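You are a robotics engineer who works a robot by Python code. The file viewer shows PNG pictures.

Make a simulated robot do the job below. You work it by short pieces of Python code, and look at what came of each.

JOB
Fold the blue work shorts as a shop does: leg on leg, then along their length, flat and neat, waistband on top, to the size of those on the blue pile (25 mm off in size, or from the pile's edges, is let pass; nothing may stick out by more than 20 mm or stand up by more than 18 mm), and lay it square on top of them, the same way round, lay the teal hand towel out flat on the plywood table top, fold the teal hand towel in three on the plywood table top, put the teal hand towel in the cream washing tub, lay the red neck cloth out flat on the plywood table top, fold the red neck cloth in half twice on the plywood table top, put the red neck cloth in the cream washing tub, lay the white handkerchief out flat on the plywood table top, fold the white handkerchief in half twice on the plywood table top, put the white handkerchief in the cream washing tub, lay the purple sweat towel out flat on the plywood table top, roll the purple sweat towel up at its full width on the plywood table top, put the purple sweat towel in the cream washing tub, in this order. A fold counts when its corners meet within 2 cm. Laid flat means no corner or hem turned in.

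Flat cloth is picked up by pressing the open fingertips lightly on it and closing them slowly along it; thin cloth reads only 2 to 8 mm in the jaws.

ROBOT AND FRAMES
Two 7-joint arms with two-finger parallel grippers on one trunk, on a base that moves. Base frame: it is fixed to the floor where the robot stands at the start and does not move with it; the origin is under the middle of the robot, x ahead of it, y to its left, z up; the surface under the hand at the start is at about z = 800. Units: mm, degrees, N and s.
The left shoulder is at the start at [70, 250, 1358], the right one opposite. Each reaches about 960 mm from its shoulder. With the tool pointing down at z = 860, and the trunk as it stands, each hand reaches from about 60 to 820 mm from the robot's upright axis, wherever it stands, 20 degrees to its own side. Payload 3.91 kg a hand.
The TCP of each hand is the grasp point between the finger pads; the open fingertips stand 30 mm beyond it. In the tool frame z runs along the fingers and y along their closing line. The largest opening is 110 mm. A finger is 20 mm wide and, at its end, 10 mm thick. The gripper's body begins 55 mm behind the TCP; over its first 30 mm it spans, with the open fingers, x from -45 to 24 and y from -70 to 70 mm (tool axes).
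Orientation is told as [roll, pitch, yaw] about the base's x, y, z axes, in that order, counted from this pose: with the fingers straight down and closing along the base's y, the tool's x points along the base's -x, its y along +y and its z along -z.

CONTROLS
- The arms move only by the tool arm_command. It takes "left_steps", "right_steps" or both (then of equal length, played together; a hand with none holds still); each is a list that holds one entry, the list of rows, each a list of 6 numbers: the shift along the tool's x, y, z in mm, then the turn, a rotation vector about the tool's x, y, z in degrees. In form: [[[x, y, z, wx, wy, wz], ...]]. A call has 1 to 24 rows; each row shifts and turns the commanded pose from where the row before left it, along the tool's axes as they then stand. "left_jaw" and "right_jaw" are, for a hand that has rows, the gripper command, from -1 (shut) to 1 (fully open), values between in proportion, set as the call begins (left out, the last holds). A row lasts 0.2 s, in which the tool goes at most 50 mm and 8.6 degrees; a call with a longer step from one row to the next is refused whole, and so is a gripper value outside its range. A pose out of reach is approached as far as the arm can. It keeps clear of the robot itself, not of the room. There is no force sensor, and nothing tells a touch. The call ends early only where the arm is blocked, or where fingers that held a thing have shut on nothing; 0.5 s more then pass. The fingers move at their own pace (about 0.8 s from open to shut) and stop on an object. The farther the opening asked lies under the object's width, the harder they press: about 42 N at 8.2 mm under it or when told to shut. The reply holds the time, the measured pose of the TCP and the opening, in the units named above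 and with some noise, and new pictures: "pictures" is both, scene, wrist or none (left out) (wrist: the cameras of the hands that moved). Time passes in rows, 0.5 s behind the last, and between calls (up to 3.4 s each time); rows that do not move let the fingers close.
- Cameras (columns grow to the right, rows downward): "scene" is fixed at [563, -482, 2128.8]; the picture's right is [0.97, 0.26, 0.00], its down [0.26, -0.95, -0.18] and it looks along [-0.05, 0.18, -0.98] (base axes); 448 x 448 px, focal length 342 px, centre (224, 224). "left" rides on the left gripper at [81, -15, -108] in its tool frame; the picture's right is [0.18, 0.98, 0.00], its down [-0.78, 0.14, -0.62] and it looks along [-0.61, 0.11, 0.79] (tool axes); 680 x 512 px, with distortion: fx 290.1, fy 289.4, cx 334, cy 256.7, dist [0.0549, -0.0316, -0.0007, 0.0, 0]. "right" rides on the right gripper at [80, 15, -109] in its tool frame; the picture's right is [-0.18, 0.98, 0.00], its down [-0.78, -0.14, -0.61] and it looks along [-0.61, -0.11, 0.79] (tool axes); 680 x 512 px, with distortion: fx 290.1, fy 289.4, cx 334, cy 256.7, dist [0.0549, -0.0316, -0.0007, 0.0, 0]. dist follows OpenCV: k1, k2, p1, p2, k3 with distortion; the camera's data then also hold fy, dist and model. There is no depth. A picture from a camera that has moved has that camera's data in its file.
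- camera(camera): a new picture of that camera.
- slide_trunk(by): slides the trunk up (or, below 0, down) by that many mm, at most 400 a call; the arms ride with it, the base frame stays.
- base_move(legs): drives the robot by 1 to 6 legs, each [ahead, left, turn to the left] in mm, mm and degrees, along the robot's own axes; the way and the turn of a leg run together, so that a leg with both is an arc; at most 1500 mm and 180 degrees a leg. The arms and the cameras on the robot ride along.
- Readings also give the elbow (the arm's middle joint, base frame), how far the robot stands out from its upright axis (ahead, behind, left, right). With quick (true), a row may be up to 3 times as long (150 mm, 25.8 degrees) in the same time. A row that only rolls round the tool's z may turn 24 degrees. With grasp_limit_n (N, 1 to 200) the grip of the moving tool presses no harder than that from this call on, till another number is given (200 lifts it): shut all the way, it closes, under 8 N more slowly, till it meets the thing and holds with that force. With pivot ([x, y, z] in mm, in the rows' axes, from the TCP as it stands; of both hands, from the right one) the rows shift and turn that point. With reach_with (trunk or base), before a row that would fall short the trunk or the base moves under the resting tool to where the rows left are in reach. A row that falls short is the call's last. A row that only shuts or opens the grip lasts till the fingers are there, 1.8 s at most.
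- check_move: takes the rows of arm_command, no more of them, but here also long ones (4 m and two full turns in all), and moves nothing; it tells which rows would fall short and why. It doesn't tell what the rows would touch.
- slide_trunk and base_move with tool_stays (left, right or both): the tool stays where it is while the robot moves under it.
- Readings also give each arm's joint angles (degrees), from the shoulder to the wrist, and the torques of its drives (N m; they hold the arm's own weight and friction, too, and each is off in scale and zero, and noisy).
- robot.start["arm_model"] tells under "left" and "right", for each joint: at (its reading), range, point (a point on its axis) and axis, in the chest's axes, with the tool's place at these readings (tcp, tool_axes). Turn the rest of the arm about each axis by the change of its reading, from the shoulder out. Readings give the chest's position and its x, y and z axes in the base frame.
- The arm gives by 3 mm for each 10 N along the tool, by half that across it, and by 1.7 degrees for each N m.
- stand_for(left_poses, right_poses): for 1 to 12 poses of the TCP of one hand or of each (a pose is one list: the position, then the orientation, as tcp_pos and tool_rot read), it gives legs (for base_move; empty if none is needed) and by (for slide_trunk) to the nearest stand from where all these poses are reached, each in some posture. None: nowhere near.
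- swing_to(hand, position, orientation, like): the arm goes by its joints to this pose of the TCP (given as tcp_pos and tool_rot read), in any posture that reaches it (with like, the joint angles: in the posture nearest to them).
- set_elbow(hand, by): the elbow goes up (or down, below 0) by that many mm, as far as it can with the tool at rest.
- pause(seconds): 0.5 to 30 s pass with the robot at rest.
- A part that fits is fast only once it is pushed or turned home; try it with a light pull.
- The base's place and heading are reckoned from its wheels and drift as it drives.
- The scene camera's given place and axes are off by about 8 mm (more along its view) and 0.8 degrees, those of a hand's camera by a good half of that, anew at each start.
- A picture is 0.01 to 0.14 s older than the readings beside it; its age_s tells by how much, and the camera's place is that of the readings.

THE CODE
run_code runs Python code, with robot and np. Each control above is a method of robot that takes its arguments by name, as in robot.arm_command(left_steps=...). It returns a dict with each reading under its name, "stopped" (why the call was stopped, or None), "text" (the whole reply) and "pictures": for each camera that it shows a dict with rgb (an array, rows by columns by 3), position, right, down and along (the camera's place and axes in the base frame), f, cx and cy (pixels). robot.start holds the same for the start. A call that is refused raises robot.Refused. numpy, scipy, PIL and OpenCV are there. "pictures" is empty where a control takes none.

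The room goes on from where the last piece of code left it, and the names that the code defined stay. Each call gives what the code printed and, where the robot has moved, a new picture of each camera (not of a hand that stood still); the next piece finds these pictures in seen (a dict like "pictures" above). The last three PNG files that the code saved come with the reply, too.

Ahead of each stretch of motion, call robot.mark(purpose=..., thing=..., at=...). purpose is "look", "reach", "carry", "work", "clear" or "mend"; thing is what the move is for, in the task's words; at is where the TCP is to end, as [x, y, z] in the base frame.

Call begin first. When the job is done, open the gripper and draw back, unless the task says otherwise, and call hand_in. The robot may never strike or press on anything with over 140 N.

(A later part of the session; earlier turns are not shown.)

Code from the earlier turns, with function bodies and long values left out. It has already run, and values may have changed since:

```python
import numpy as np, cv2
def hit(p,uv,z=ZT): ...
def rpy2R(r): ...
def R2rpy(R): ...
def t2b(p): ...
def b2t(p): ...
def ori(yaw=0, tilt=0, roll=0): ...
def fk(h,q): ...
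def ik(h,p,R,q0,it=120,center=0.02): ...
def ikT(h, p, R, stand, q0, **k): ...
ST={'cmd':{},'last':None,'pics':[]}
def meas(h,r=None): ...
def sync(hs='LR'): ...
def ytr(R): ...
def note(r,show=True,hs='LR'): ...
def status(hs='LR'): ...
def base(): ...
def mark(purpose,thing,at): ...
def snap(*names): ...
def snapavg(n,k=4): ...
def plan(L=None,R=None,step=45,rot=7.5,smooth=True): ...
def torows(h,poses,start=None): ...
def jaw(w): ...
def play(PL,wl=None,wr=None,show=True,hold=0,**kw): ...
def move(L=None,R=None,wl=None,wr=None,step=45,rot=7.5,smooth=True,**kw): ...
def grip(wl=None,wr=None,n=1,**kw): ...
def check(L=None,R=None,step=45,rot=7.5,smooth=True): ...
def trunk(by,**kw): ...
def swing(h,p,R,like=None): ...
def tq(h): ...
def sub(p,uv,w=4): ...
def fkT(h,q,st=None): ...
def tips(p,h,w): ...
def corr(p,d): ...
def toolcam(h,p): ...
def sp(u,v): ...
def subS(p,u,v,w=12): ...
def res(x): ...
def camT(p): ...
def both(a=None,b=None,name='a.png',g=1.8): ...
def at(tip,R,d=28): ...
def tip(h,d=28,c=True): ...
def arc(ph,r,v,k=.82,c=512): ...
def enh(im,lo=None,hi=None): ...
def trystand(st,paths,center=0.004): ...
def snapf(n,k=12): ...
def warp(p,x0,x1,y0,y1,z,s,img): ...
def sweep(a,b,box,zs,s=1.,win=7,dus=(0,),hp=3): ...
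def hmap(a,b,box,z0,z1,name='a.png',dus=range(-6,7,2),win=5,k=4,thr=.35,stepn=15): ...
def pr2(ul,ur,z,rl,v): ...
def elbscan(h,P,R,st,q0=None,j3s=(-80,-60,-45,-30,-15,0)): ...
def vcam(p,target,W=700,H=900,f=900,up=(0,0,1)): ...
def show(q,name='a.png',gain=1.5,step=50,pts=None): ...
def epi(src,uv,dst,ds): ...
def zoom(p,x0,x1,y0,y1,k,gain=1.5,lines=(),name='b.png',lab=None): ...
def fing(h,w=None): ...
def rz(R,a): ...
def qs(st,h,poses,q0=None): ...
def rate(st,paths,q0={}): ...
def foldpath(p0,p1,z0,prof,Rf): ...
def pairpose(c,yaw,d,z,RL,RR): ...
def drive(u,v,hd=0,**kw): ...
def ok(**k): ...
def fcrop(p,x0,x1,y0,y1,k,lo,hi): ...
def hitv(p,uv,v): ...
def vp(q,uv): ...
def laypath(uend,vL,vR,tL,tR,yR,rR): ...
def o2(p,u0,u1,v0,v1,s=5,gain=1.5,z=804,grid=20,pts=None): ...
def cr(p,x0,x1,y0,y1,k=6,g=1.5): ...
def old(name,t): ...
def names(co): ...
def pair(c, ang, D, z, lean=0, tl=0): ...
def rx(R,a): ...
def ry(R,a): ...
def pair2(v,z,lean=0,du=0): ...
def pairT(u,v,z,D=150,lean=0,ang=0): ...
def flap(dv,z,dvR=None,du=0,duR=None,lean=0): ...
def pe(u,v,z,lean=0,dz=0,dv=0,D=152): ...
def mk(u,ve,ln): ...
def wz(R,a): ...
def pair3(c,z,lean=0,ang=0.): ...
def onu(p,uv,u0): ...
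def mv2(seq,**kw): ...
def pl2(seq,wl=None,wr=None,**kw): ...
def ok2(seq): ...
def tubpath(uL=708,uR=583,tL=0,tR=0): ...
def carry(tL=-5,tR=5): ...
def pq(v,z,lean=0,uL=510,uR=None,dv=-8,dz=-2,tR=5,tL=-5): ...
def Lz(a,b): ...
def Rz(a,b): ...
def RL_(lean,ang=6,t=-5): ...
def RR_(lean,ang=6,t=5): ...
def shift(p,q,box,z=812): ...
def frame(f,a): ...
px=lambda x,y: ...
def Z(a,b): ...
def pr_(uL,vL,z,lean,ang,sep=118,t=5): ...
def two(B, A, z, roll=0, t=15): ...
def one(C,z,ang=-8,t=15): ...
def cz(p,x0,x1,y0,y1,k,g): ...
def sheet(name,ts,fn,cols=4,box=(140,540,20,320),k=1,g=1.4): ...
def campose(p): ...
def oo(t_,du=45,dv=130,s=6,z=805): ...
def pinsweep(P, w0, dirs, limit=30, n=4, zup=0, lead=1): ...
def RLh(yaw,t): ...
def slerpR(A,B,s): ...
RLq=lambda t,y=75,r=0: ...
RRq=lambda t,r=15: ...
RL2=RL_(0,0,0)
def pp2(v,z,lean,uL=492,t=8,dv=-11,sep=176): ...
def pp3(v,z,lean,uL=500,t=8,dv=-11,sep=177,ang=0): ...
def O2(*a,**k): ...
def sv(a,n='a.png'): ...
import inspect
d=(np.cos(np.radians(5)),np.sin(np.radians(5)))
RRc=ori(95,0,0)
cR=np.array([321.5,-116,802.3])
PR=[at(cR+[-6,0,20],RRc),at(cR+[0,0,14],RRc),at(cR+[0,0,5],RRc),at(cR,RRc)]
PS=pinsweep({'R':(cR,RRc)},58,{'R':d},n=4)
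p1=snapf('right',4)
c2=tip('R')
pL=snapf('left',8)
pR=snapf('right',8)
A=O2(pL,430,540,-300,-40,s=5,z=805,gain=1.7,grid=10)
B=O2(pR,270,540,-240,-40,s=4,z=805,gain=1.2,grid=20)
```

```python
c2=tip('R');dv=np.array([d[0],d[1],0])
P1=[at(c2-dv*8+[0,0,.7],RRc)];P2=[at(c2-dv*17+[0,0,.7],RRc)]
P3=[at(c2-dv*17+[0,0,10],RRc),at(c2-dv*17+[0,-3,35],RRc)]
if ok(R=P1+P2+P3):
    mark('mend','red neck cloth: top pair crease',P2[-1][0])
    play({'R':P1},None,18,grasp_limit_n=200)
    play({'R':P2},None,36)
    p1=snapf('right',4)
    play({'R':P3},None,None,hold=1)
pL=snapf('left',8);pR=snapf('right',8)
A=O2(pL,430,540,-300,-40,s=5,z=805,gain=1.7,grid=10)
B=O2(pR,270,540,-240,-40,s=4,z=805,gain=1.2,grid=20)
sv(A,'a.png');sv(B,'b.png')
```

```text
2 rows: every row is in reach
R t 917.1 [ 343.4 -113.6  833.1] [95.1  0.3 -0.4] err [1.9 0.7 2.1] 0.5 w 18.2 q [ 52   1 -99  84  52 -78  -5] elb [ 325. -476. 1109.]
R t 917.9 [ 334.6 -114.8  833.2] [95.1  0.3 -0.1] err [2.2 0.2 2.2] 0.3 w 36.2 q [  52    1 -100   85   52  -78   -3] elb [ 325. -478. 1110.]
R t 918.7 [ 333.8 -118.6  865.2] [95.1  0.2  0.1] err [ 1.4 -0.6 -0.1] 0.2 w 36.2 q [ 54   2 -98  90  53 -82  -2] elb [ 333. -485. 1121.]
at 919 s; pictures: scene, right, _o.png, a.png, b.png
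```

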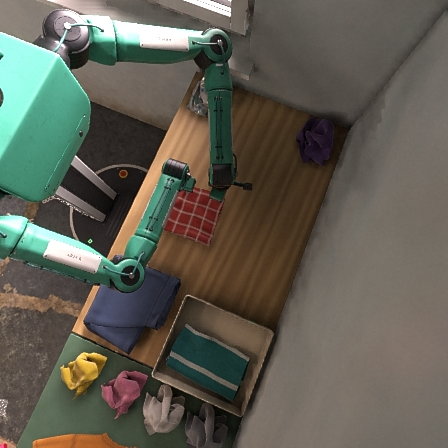

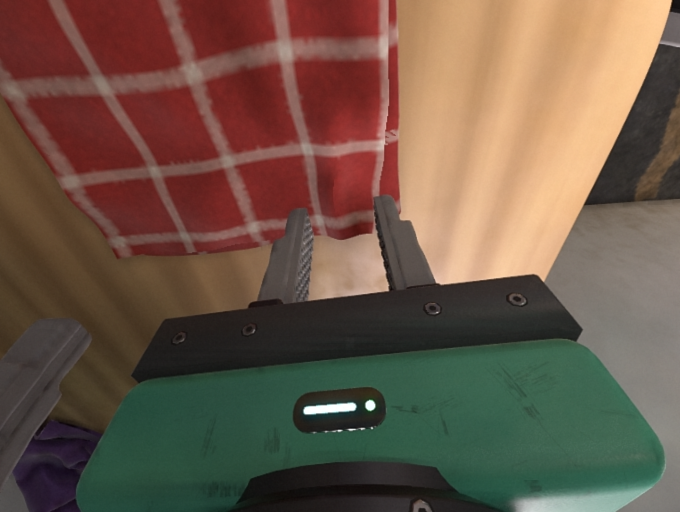

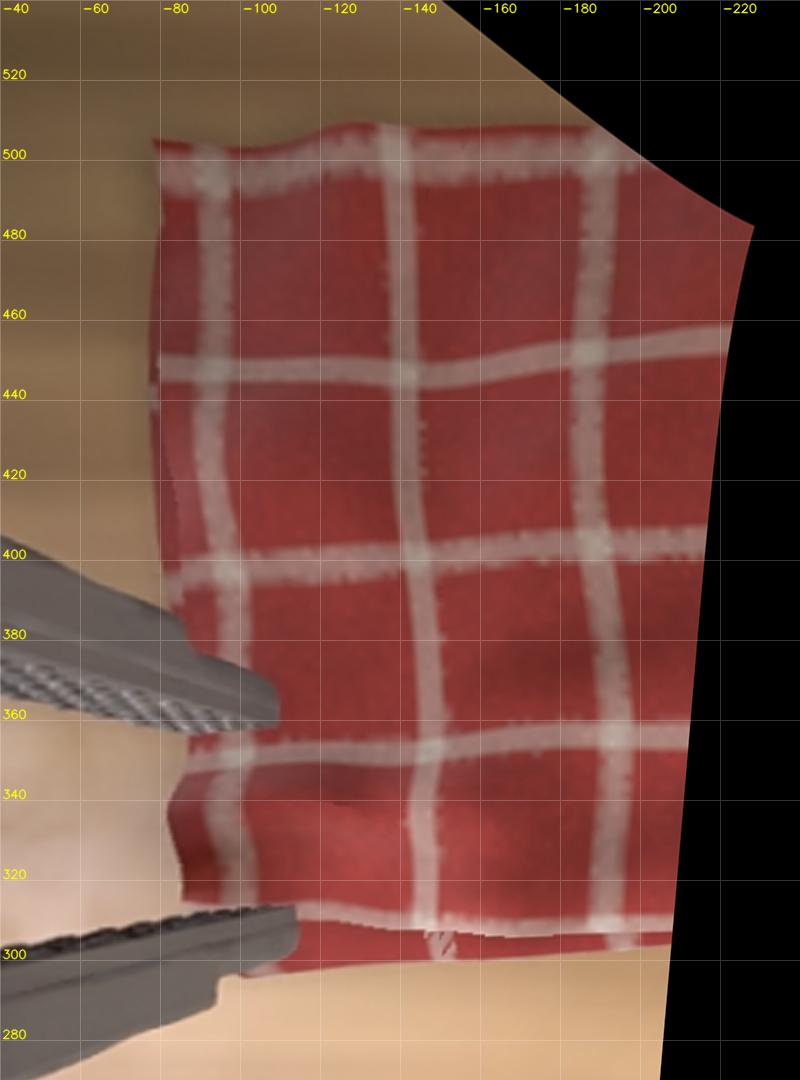

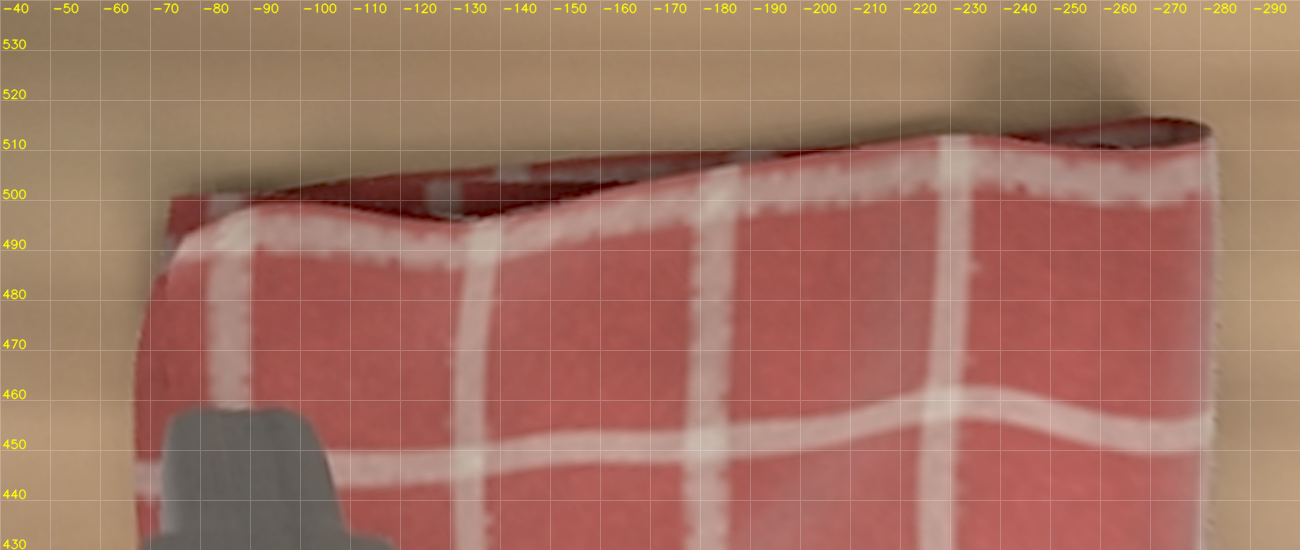

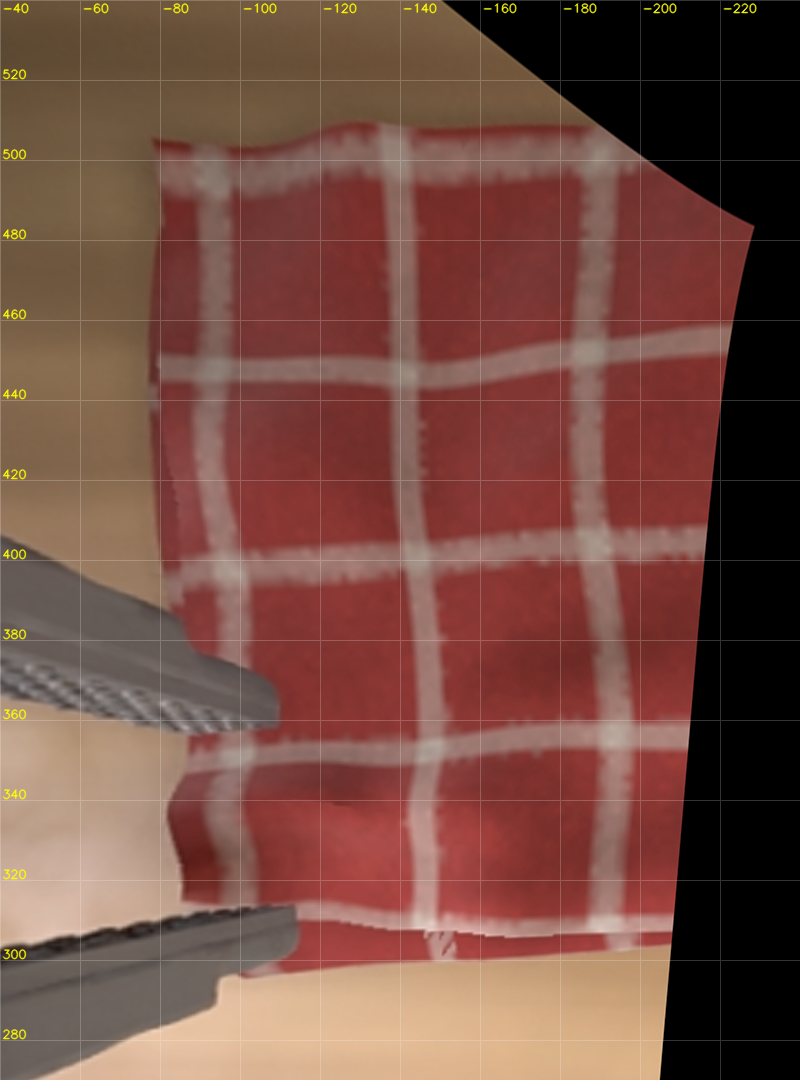

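```python
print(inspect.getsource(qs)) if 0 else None
def Rz2(a): a=np.radians(a);return np.array([[np.cos(a),-np.sin(a)],[np.sin(a),np.cos(a)]])
def slidepath(pL0,pR0,turn,cend,rad=70,n1=13,n2=4,zL=805.6,zR=802.6,RL0=None,RR0=None,slack=3):
    pL0=np.array(pL0,float);pR0=np.array(pR0,float);c0=(pL0+pR0)/2;h=(pL0-pR0)/2
    hd0=np.degrees(np.arctan2(h[1],h[0]))+90
    cs=[];an=[]
    c=c0.copy()
    for i in range(n1):
        s=(i+1)/n1;a=turn*s
        hd=hd0+turn*(i+.5)/n1
        c=c+np.radians(turn)/n1*rad*np.array([np.cos(np.radians(hd)),np.sin(np.radians(hd))])
        cs.append(c.copy());an.append(a)
    c1=c.copy();ce=np.array([cend,c1[1]])
    for s in np.linspace(0,1,n2+1)[1:]:
        cs.append(c1+(ce-c1)*s);an.append(turn)
    PL=[];PR=[]
    for i,(c,a) in enumerate(zip(cs,an)):
        hh=Rz2(a)@h;hh=hh*(1-slack/2*min(1,(i+1)/4)/np.linalg.norm(hh))
        PL.append(at((*(c+hh),zL),wz(RL0,a)));PR.append(at((*(c-hh),zR),wz(RR0,a)))
    return PL,PR
PL,PR=slidepath((478,-112),(308,-125),86,172,rad=60,RL0=RL2,RR0=RRc)
print(PL[-1][0],PR[-1][0])
rate((-58,-239,0,1359),{'L':PL,'R':PR})
rate((-258,-139,0,1359),{'L':PL,'R':PR})
print(base())
def Rcl(h,t): return ry(ori(-90 if h=='L' else 90,0,0),-t)
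for st in [(-258,-139,0,1359),(-308,-139,0,1359),(-358,-139,0,1359),(-308,-139,0,1259),(-358,-100,0,1259)]:
    rate(st,{'L':[at((u,35,z),Rcl('L',t)) for u,z,t in((110,880,30),(120,810,55),(150,800,55),(200,900,40),(300,1085,0))],'R':[at((u,-150,z),Rcl('R',t)) for u,z,t in((110,880,30),(120,810,55),(150,800,55),(200,900,40),(300,1085,0))]})
```

```text
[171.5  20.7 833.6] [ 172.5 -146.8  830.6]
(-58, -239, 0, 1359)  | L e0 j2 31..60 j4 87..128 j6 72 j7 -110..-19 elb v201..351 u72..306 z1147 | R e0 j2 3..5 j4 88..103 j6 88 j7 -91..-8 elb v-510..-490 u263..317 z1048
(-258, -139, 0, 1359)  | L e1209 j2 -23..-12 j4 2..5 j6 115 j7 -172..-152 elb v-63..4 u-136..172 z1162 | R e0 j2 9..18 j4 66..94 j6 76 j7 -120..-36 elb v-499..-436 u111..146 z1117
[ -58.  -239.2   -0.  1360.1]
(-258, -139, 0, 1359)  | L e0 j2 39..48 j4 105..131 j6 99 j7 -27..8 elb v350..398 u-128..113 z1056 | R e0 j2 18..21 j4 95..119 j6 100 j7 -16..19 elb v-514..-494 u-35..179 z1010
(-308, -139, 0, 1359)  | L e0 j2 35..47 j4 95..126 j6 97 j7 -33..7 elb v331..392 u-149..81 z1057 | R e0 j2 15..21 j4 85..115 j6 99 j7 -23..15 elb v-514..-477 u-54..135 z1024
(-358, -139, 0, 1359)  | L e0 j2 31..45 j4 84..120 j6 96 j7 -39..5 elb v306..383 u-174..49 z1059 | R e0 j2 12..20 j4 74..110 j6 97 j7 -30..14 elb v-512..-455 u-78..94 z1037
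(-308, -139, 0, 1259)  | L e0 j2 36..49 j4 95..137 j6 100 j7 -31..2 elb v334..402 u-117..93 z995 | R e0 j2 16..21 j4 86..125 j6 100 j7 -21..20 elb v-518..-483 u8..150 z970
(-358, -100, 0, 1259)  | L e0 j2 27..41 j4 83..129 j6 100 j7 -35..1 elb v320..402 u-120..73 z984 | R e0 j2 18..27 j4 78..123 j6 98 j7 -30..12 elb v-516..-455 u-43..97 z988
at 919 s; pictures: none, as the robot has not moved
```

```python
cL=np.array([478,-119,805.4]);cR=np.array([318,-134,802.8])
l0=tip('L');r0=tip('R')
PL=[at(l0+(cL+[0,0,40]-l0)*.6,RL2),at(cL+[0,0,25],RL2),at(cL+[0,0,8],RL2),at(cL,RL2),at(cL,RL2),at(cL,RL2),at(cL,RL2),at(cL,RL2)]
PR=[at(r0+[-6,-7,-3],RRc),at(cR+[1,1,26],RRc),at(cR+[0,0,18],RRc),at(cR+[0,0,7],RRc),at(cR,RRc),at(cR,RRc),at(cR+[-7,-1,0],RRc),at(cR+[-14,-3,0],RRc)]
if ok(L=PL,R=PR):
    mark('reach','red neck cloth',at(cL,RL2)[0])
    play({'L':PL,'R':PR},0,0,hold=1)
pL=snapf('left',6);pR=snapf('right',6)
A=O2(pL,430,540,-300,-40,s=5,z=805,gain=1.7,grid=10)
B=O2(pR,270,540,-240,-40,s=4,z=805,gain=1.2,grid=20)
sv(A,'a.png');sv(B,'b.png');print(tip('L',c=False),tip('R',c=False))
```

```text
3 rows: every row is in reach
L t 920.6 [ 477.6 -119.3  835.6] [180.   -0.1   0. ] err [-0.4 -0.3  2.2] 0.1 w 0.0 q [  60   29  -98   88   62  -68 -113] elb [ 324.  184. 1176.]
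R t 920.6 [ 306.4 -136.4  832.5] [95.1  0.2 -0.3] err [2.4 0.6 1.7] 0.4 w 0.0 q [  50    4 -101   92   49  -80    0] elb [ 318. -500. 1102.]
[ 477.6 -119.3  807.6] [ 306.6 -136.3  804.5]
at 921 s; pictures: scene, right, left, _o.png, a.png, b.png
```

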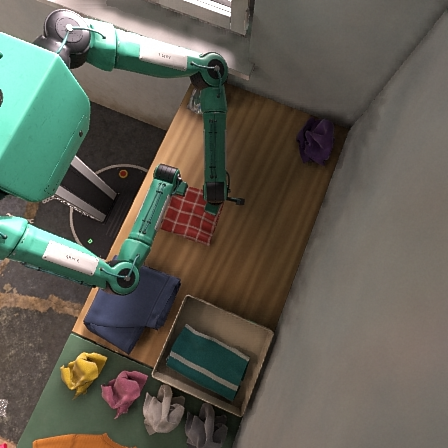

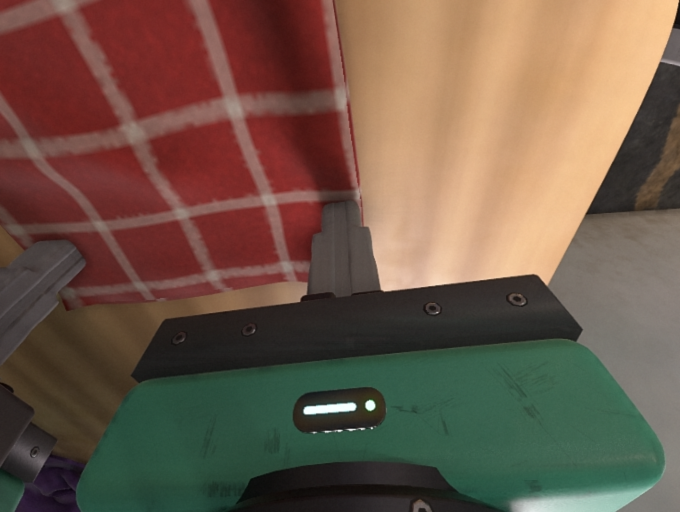

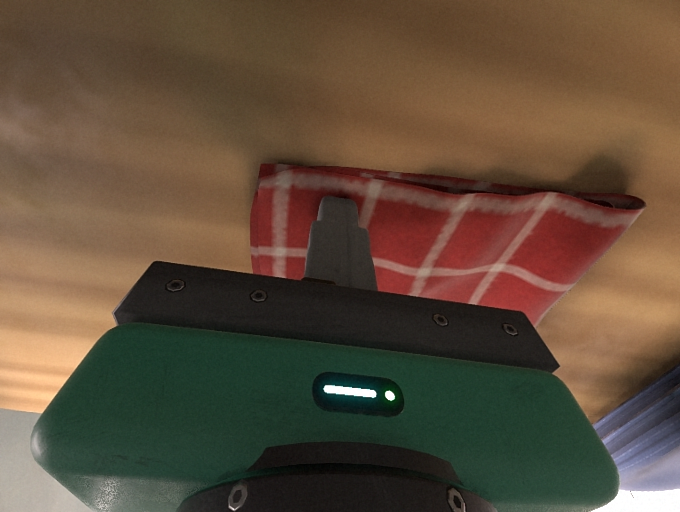

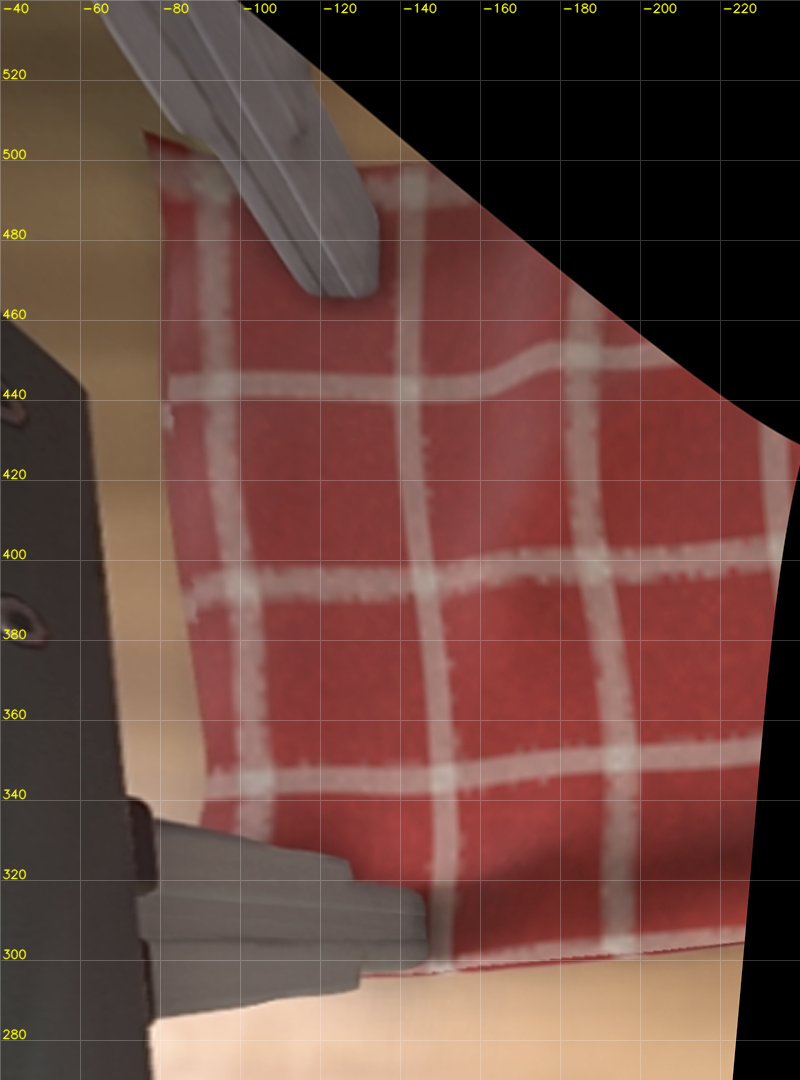

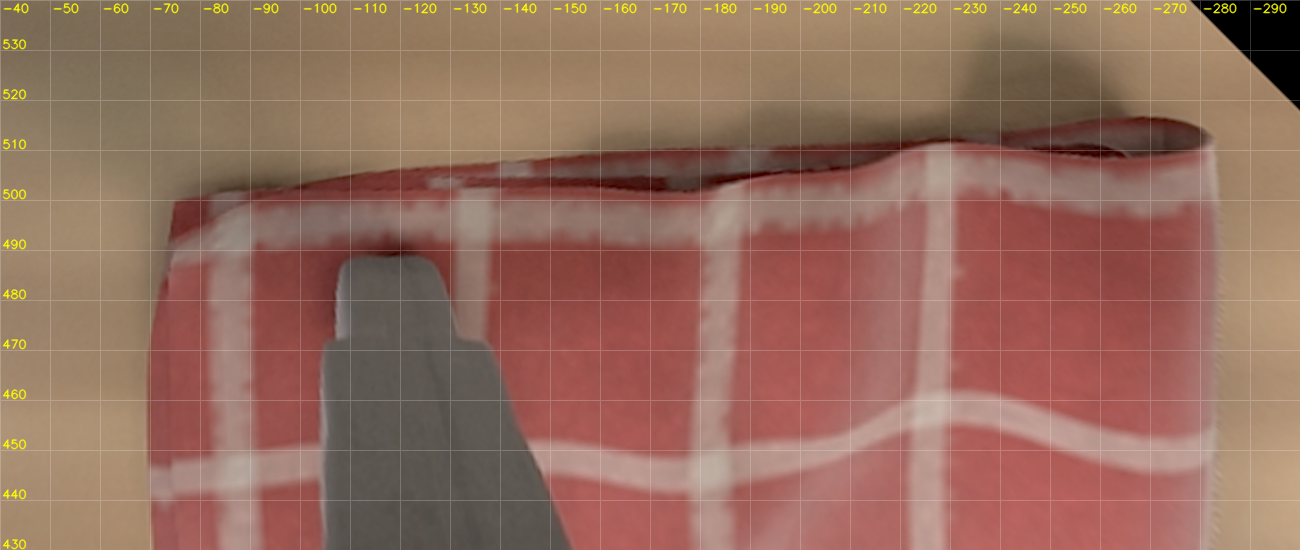

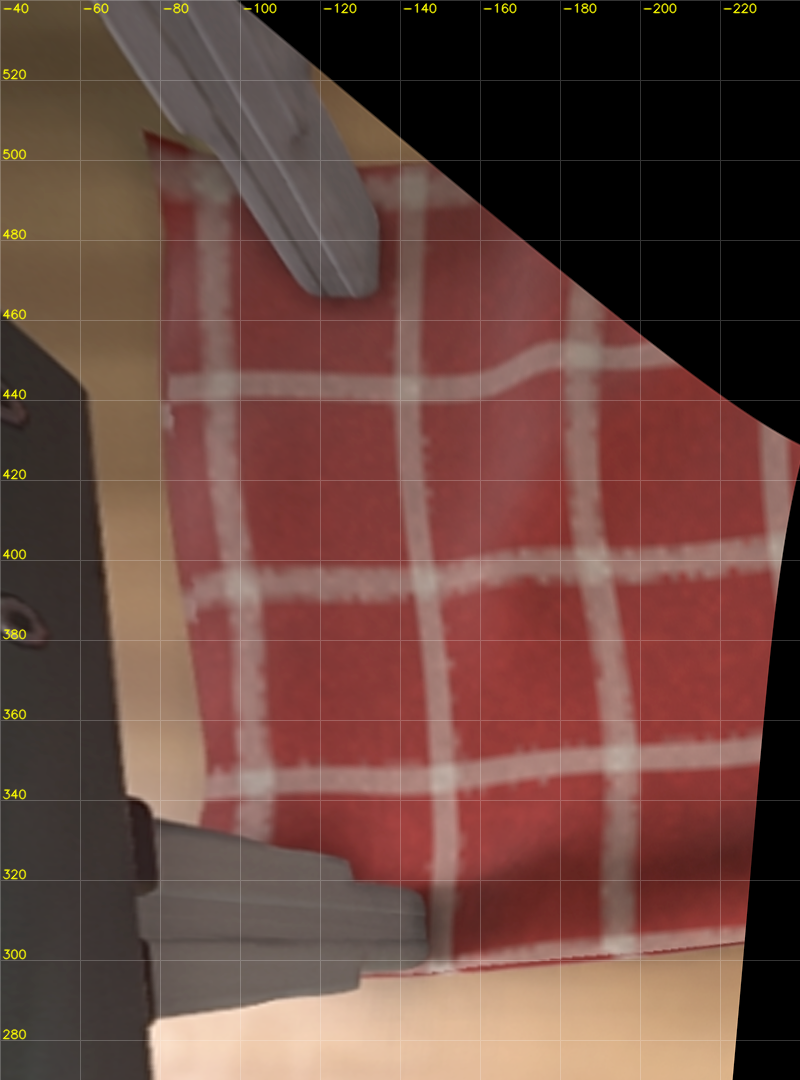

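```python
l0=tip('L');r0=tip('R');print(l0,r0)
PL,PR=slidepath(l0[:2],r0[:2],84,200,rad=48,n1=13,n2=5,zL=805.2,zR=802.4,RL0=RL2,RR0=RRc,slack=4)
print(PL[-1][0],PR[-1][0],PL[12][0],PR[12][0])
rate((-58,-239,0,1359),{'L':PL,'R':PR})
if ok(L=PL,R=PR):
    mark('carry','red neck cloth',PL[-1][0])
    play({'L':PL[:15],'R':PR[:15]},None,None)
pL=snapf('left',4);pR=snapf('right',4);pS=snapf('scene',6)
sv(O2(pS,100,600,-300,150,s=2,z=806,gain=1.3,grid=50),'c.png');print(tip('L',c=False),tip('R',c=False))
```

```text
[ 478.  -119.   805.4] [ 304.  -137.   802.8]
[200.1   0.5 833.2] [ 199.9 -170.4  830.4] [343.4   0.5 833.2] [ 343.2 -170.4  830.4]
(-58, -239, 0, 1359)  | L e0 j2 30..57 j4 87..126 j6 74 j7 -109..-21 elb v195..336 u96..309 z1139 | R e0 j2 4..9 j4 90..104 j6 86 j7 -90..-7 elb v-534..-503 u271..318 z1057
15 rows: every row is in reach
L t 924.1 [285.8   0.8 834.5] [-95.9   0.1   0.5] err [-0.3  0.3  1.3] 0.5 w 0.0 q [ 38  54 -89 118  41 -70 -23] elb [ 168.  324. 1164.]
R t 924.1 [ 287.5 -169.6  832.7] [178.9  -0.4  -0.2] err [1.7 0.8 2.3] 0.5 w 0.0 q [  63    4 -117   98   56  -68  -72] elb [ 366. -502. 1171.]
[286.1   0.7 806.5] [ 287.7 -169.5  804.7]
at 924 s; pictures: scene, right, left, _o.png, c.png
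```

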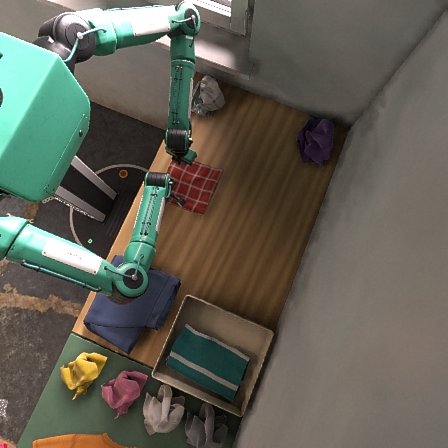

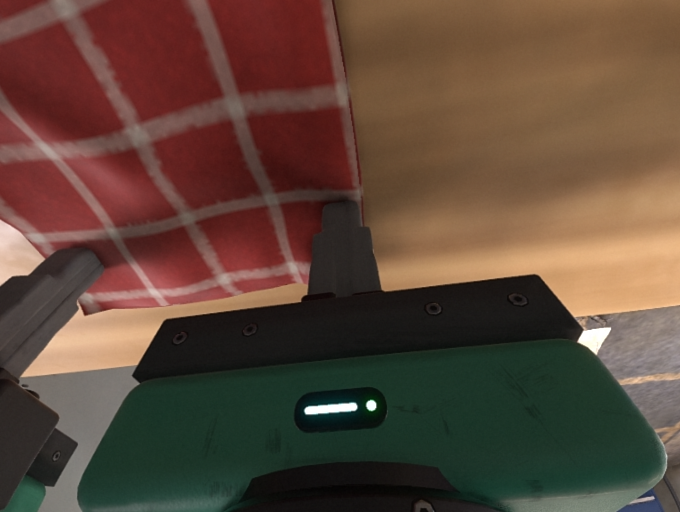

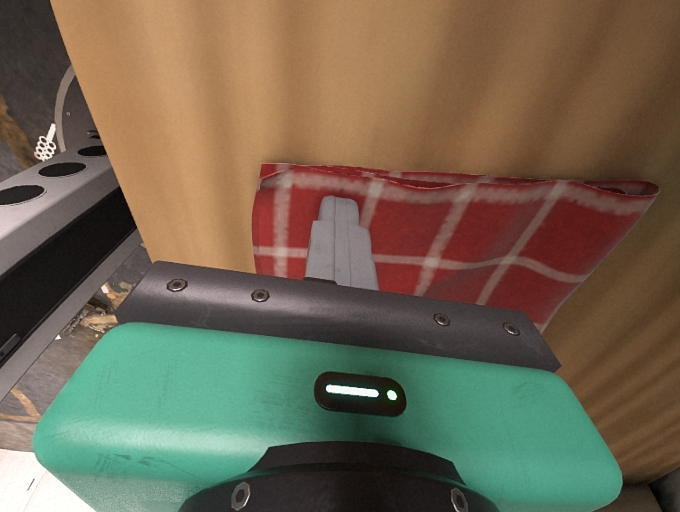

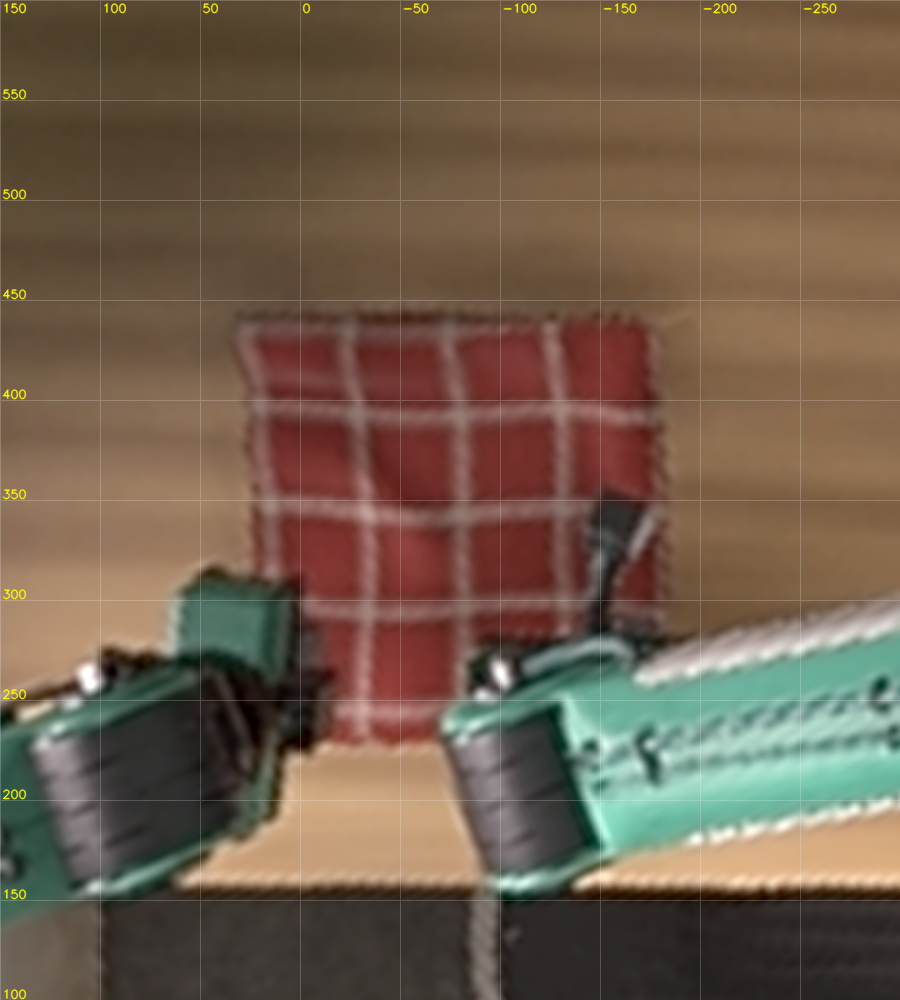

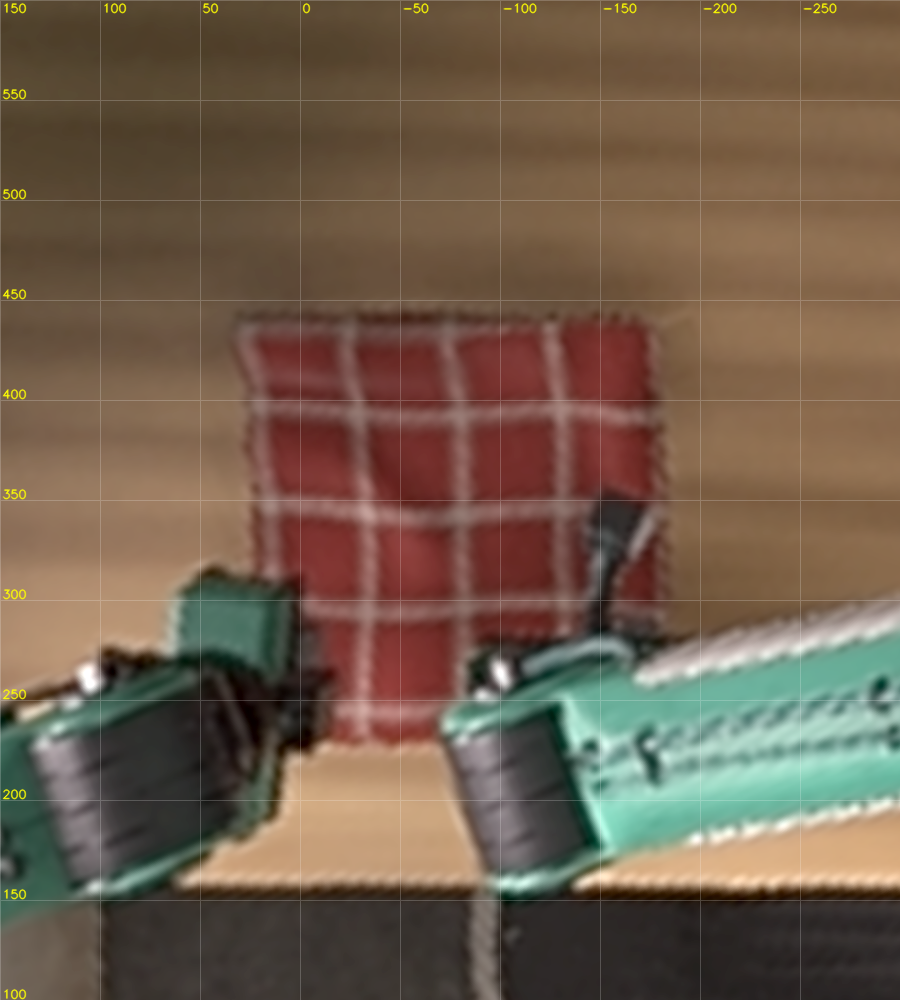

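```python
sv(O2(pL,120,320,-80,100,s=5,z=803.3,gain=1.2,grid=20),'a.png')
sv(O2(pR,100,320,-400,20,s=3,z=803.3,gain=1.2,grid=20),'b.png')
```

```text
at 924 s; pictures: a.png, _o.png, b.png
```

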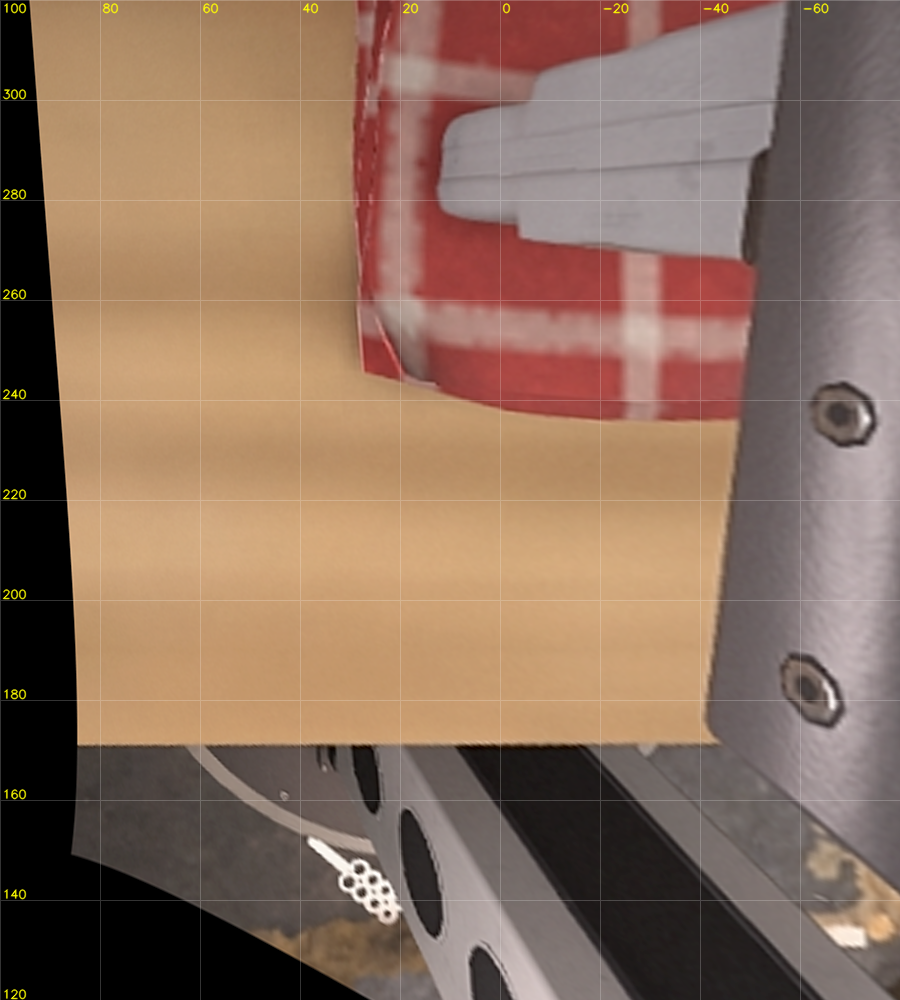

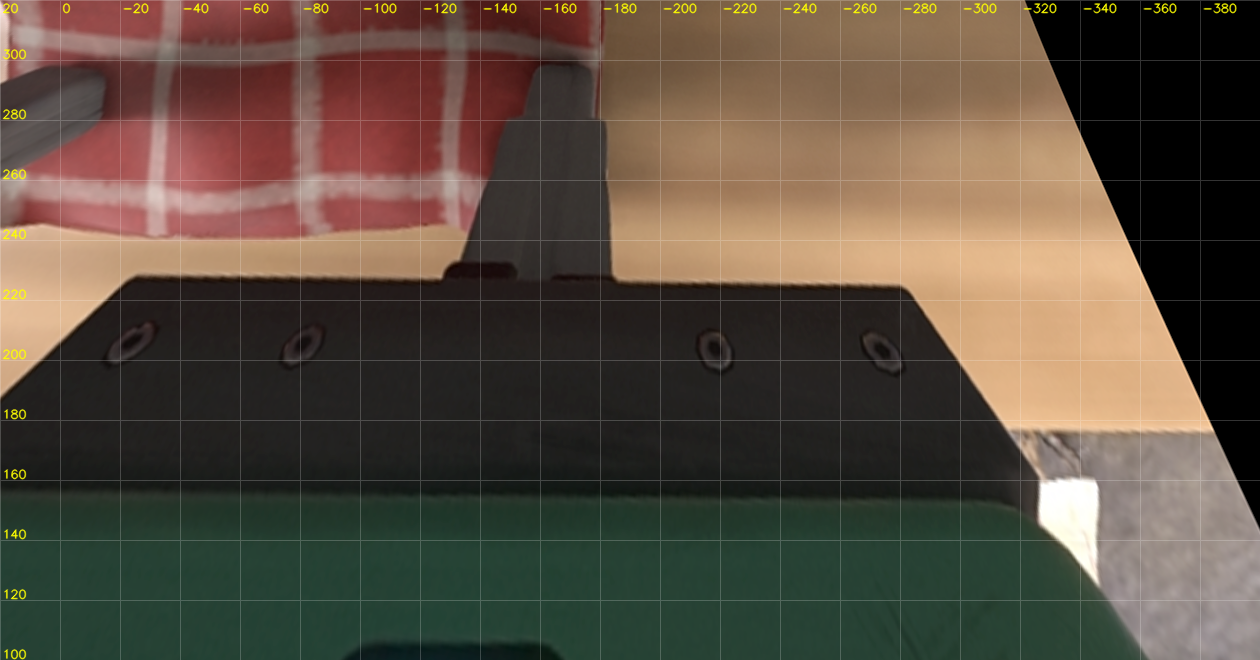

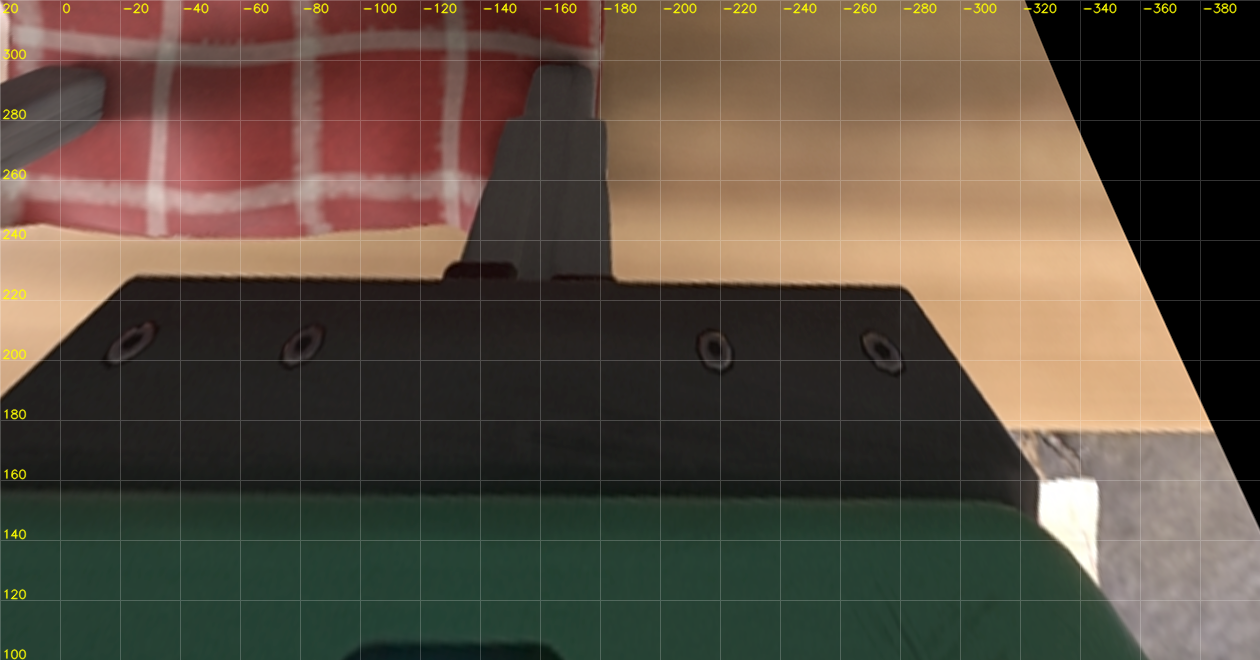

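```python
l0=tip('L');r0=tip('R');RLs=ST['cmd']['L'][1];RRs=ST['cmd']['R'][1]
ss=[.2,.45,.7,.9,1]
PL=[at(l0+[(184-l0[0])*s,0,-.4],RLs) for s in ss];PR=[at(r0+[(183-r0[0])*s,0,0],RRs) for s in ss]
if ok(L=PL,R=PR):
    mark('carry','red neck cloth',PL[-1][0])
    play({'L':PL,'R':PR},None,None)
pL=snapf('left',4);pR=snapf('right',4)
sv(O2(pL,110,260,-80,70,s=6,z=803.3,gain=1.2,grid=10),'a.png')
sv(O2(pR,100,260,-300,20,s=4,z=803.3,gain=1.2,grid=20),'b.png');print(tip('L',c=False),tip('R',c=False))
```

```text
3 rows: every row is in reach
L t 925.6 [183.5   1.  833.5] [-96.    0.1   0.5] err [-0.5  0.4  0.7] 0.5 w 0.0 q [ 31  58 -95 128  28 -71 -13] elb [ 128.  340. 1163.]
R t 925.6 [ 185.2 -169.8  831.9] [178.9  -0.3  -0.2] err [2.2 0.6 1.5] 0.4 w 0.0 q [  58    1 -121  107   48  -74  -58] elb [ 348. -482. 1140.]
[183.8   0.9 805.5] [ 185.4 -169.7  803.9]
at 926 s; pictures: scene, right, left, a.png, _o.png, b.png
```

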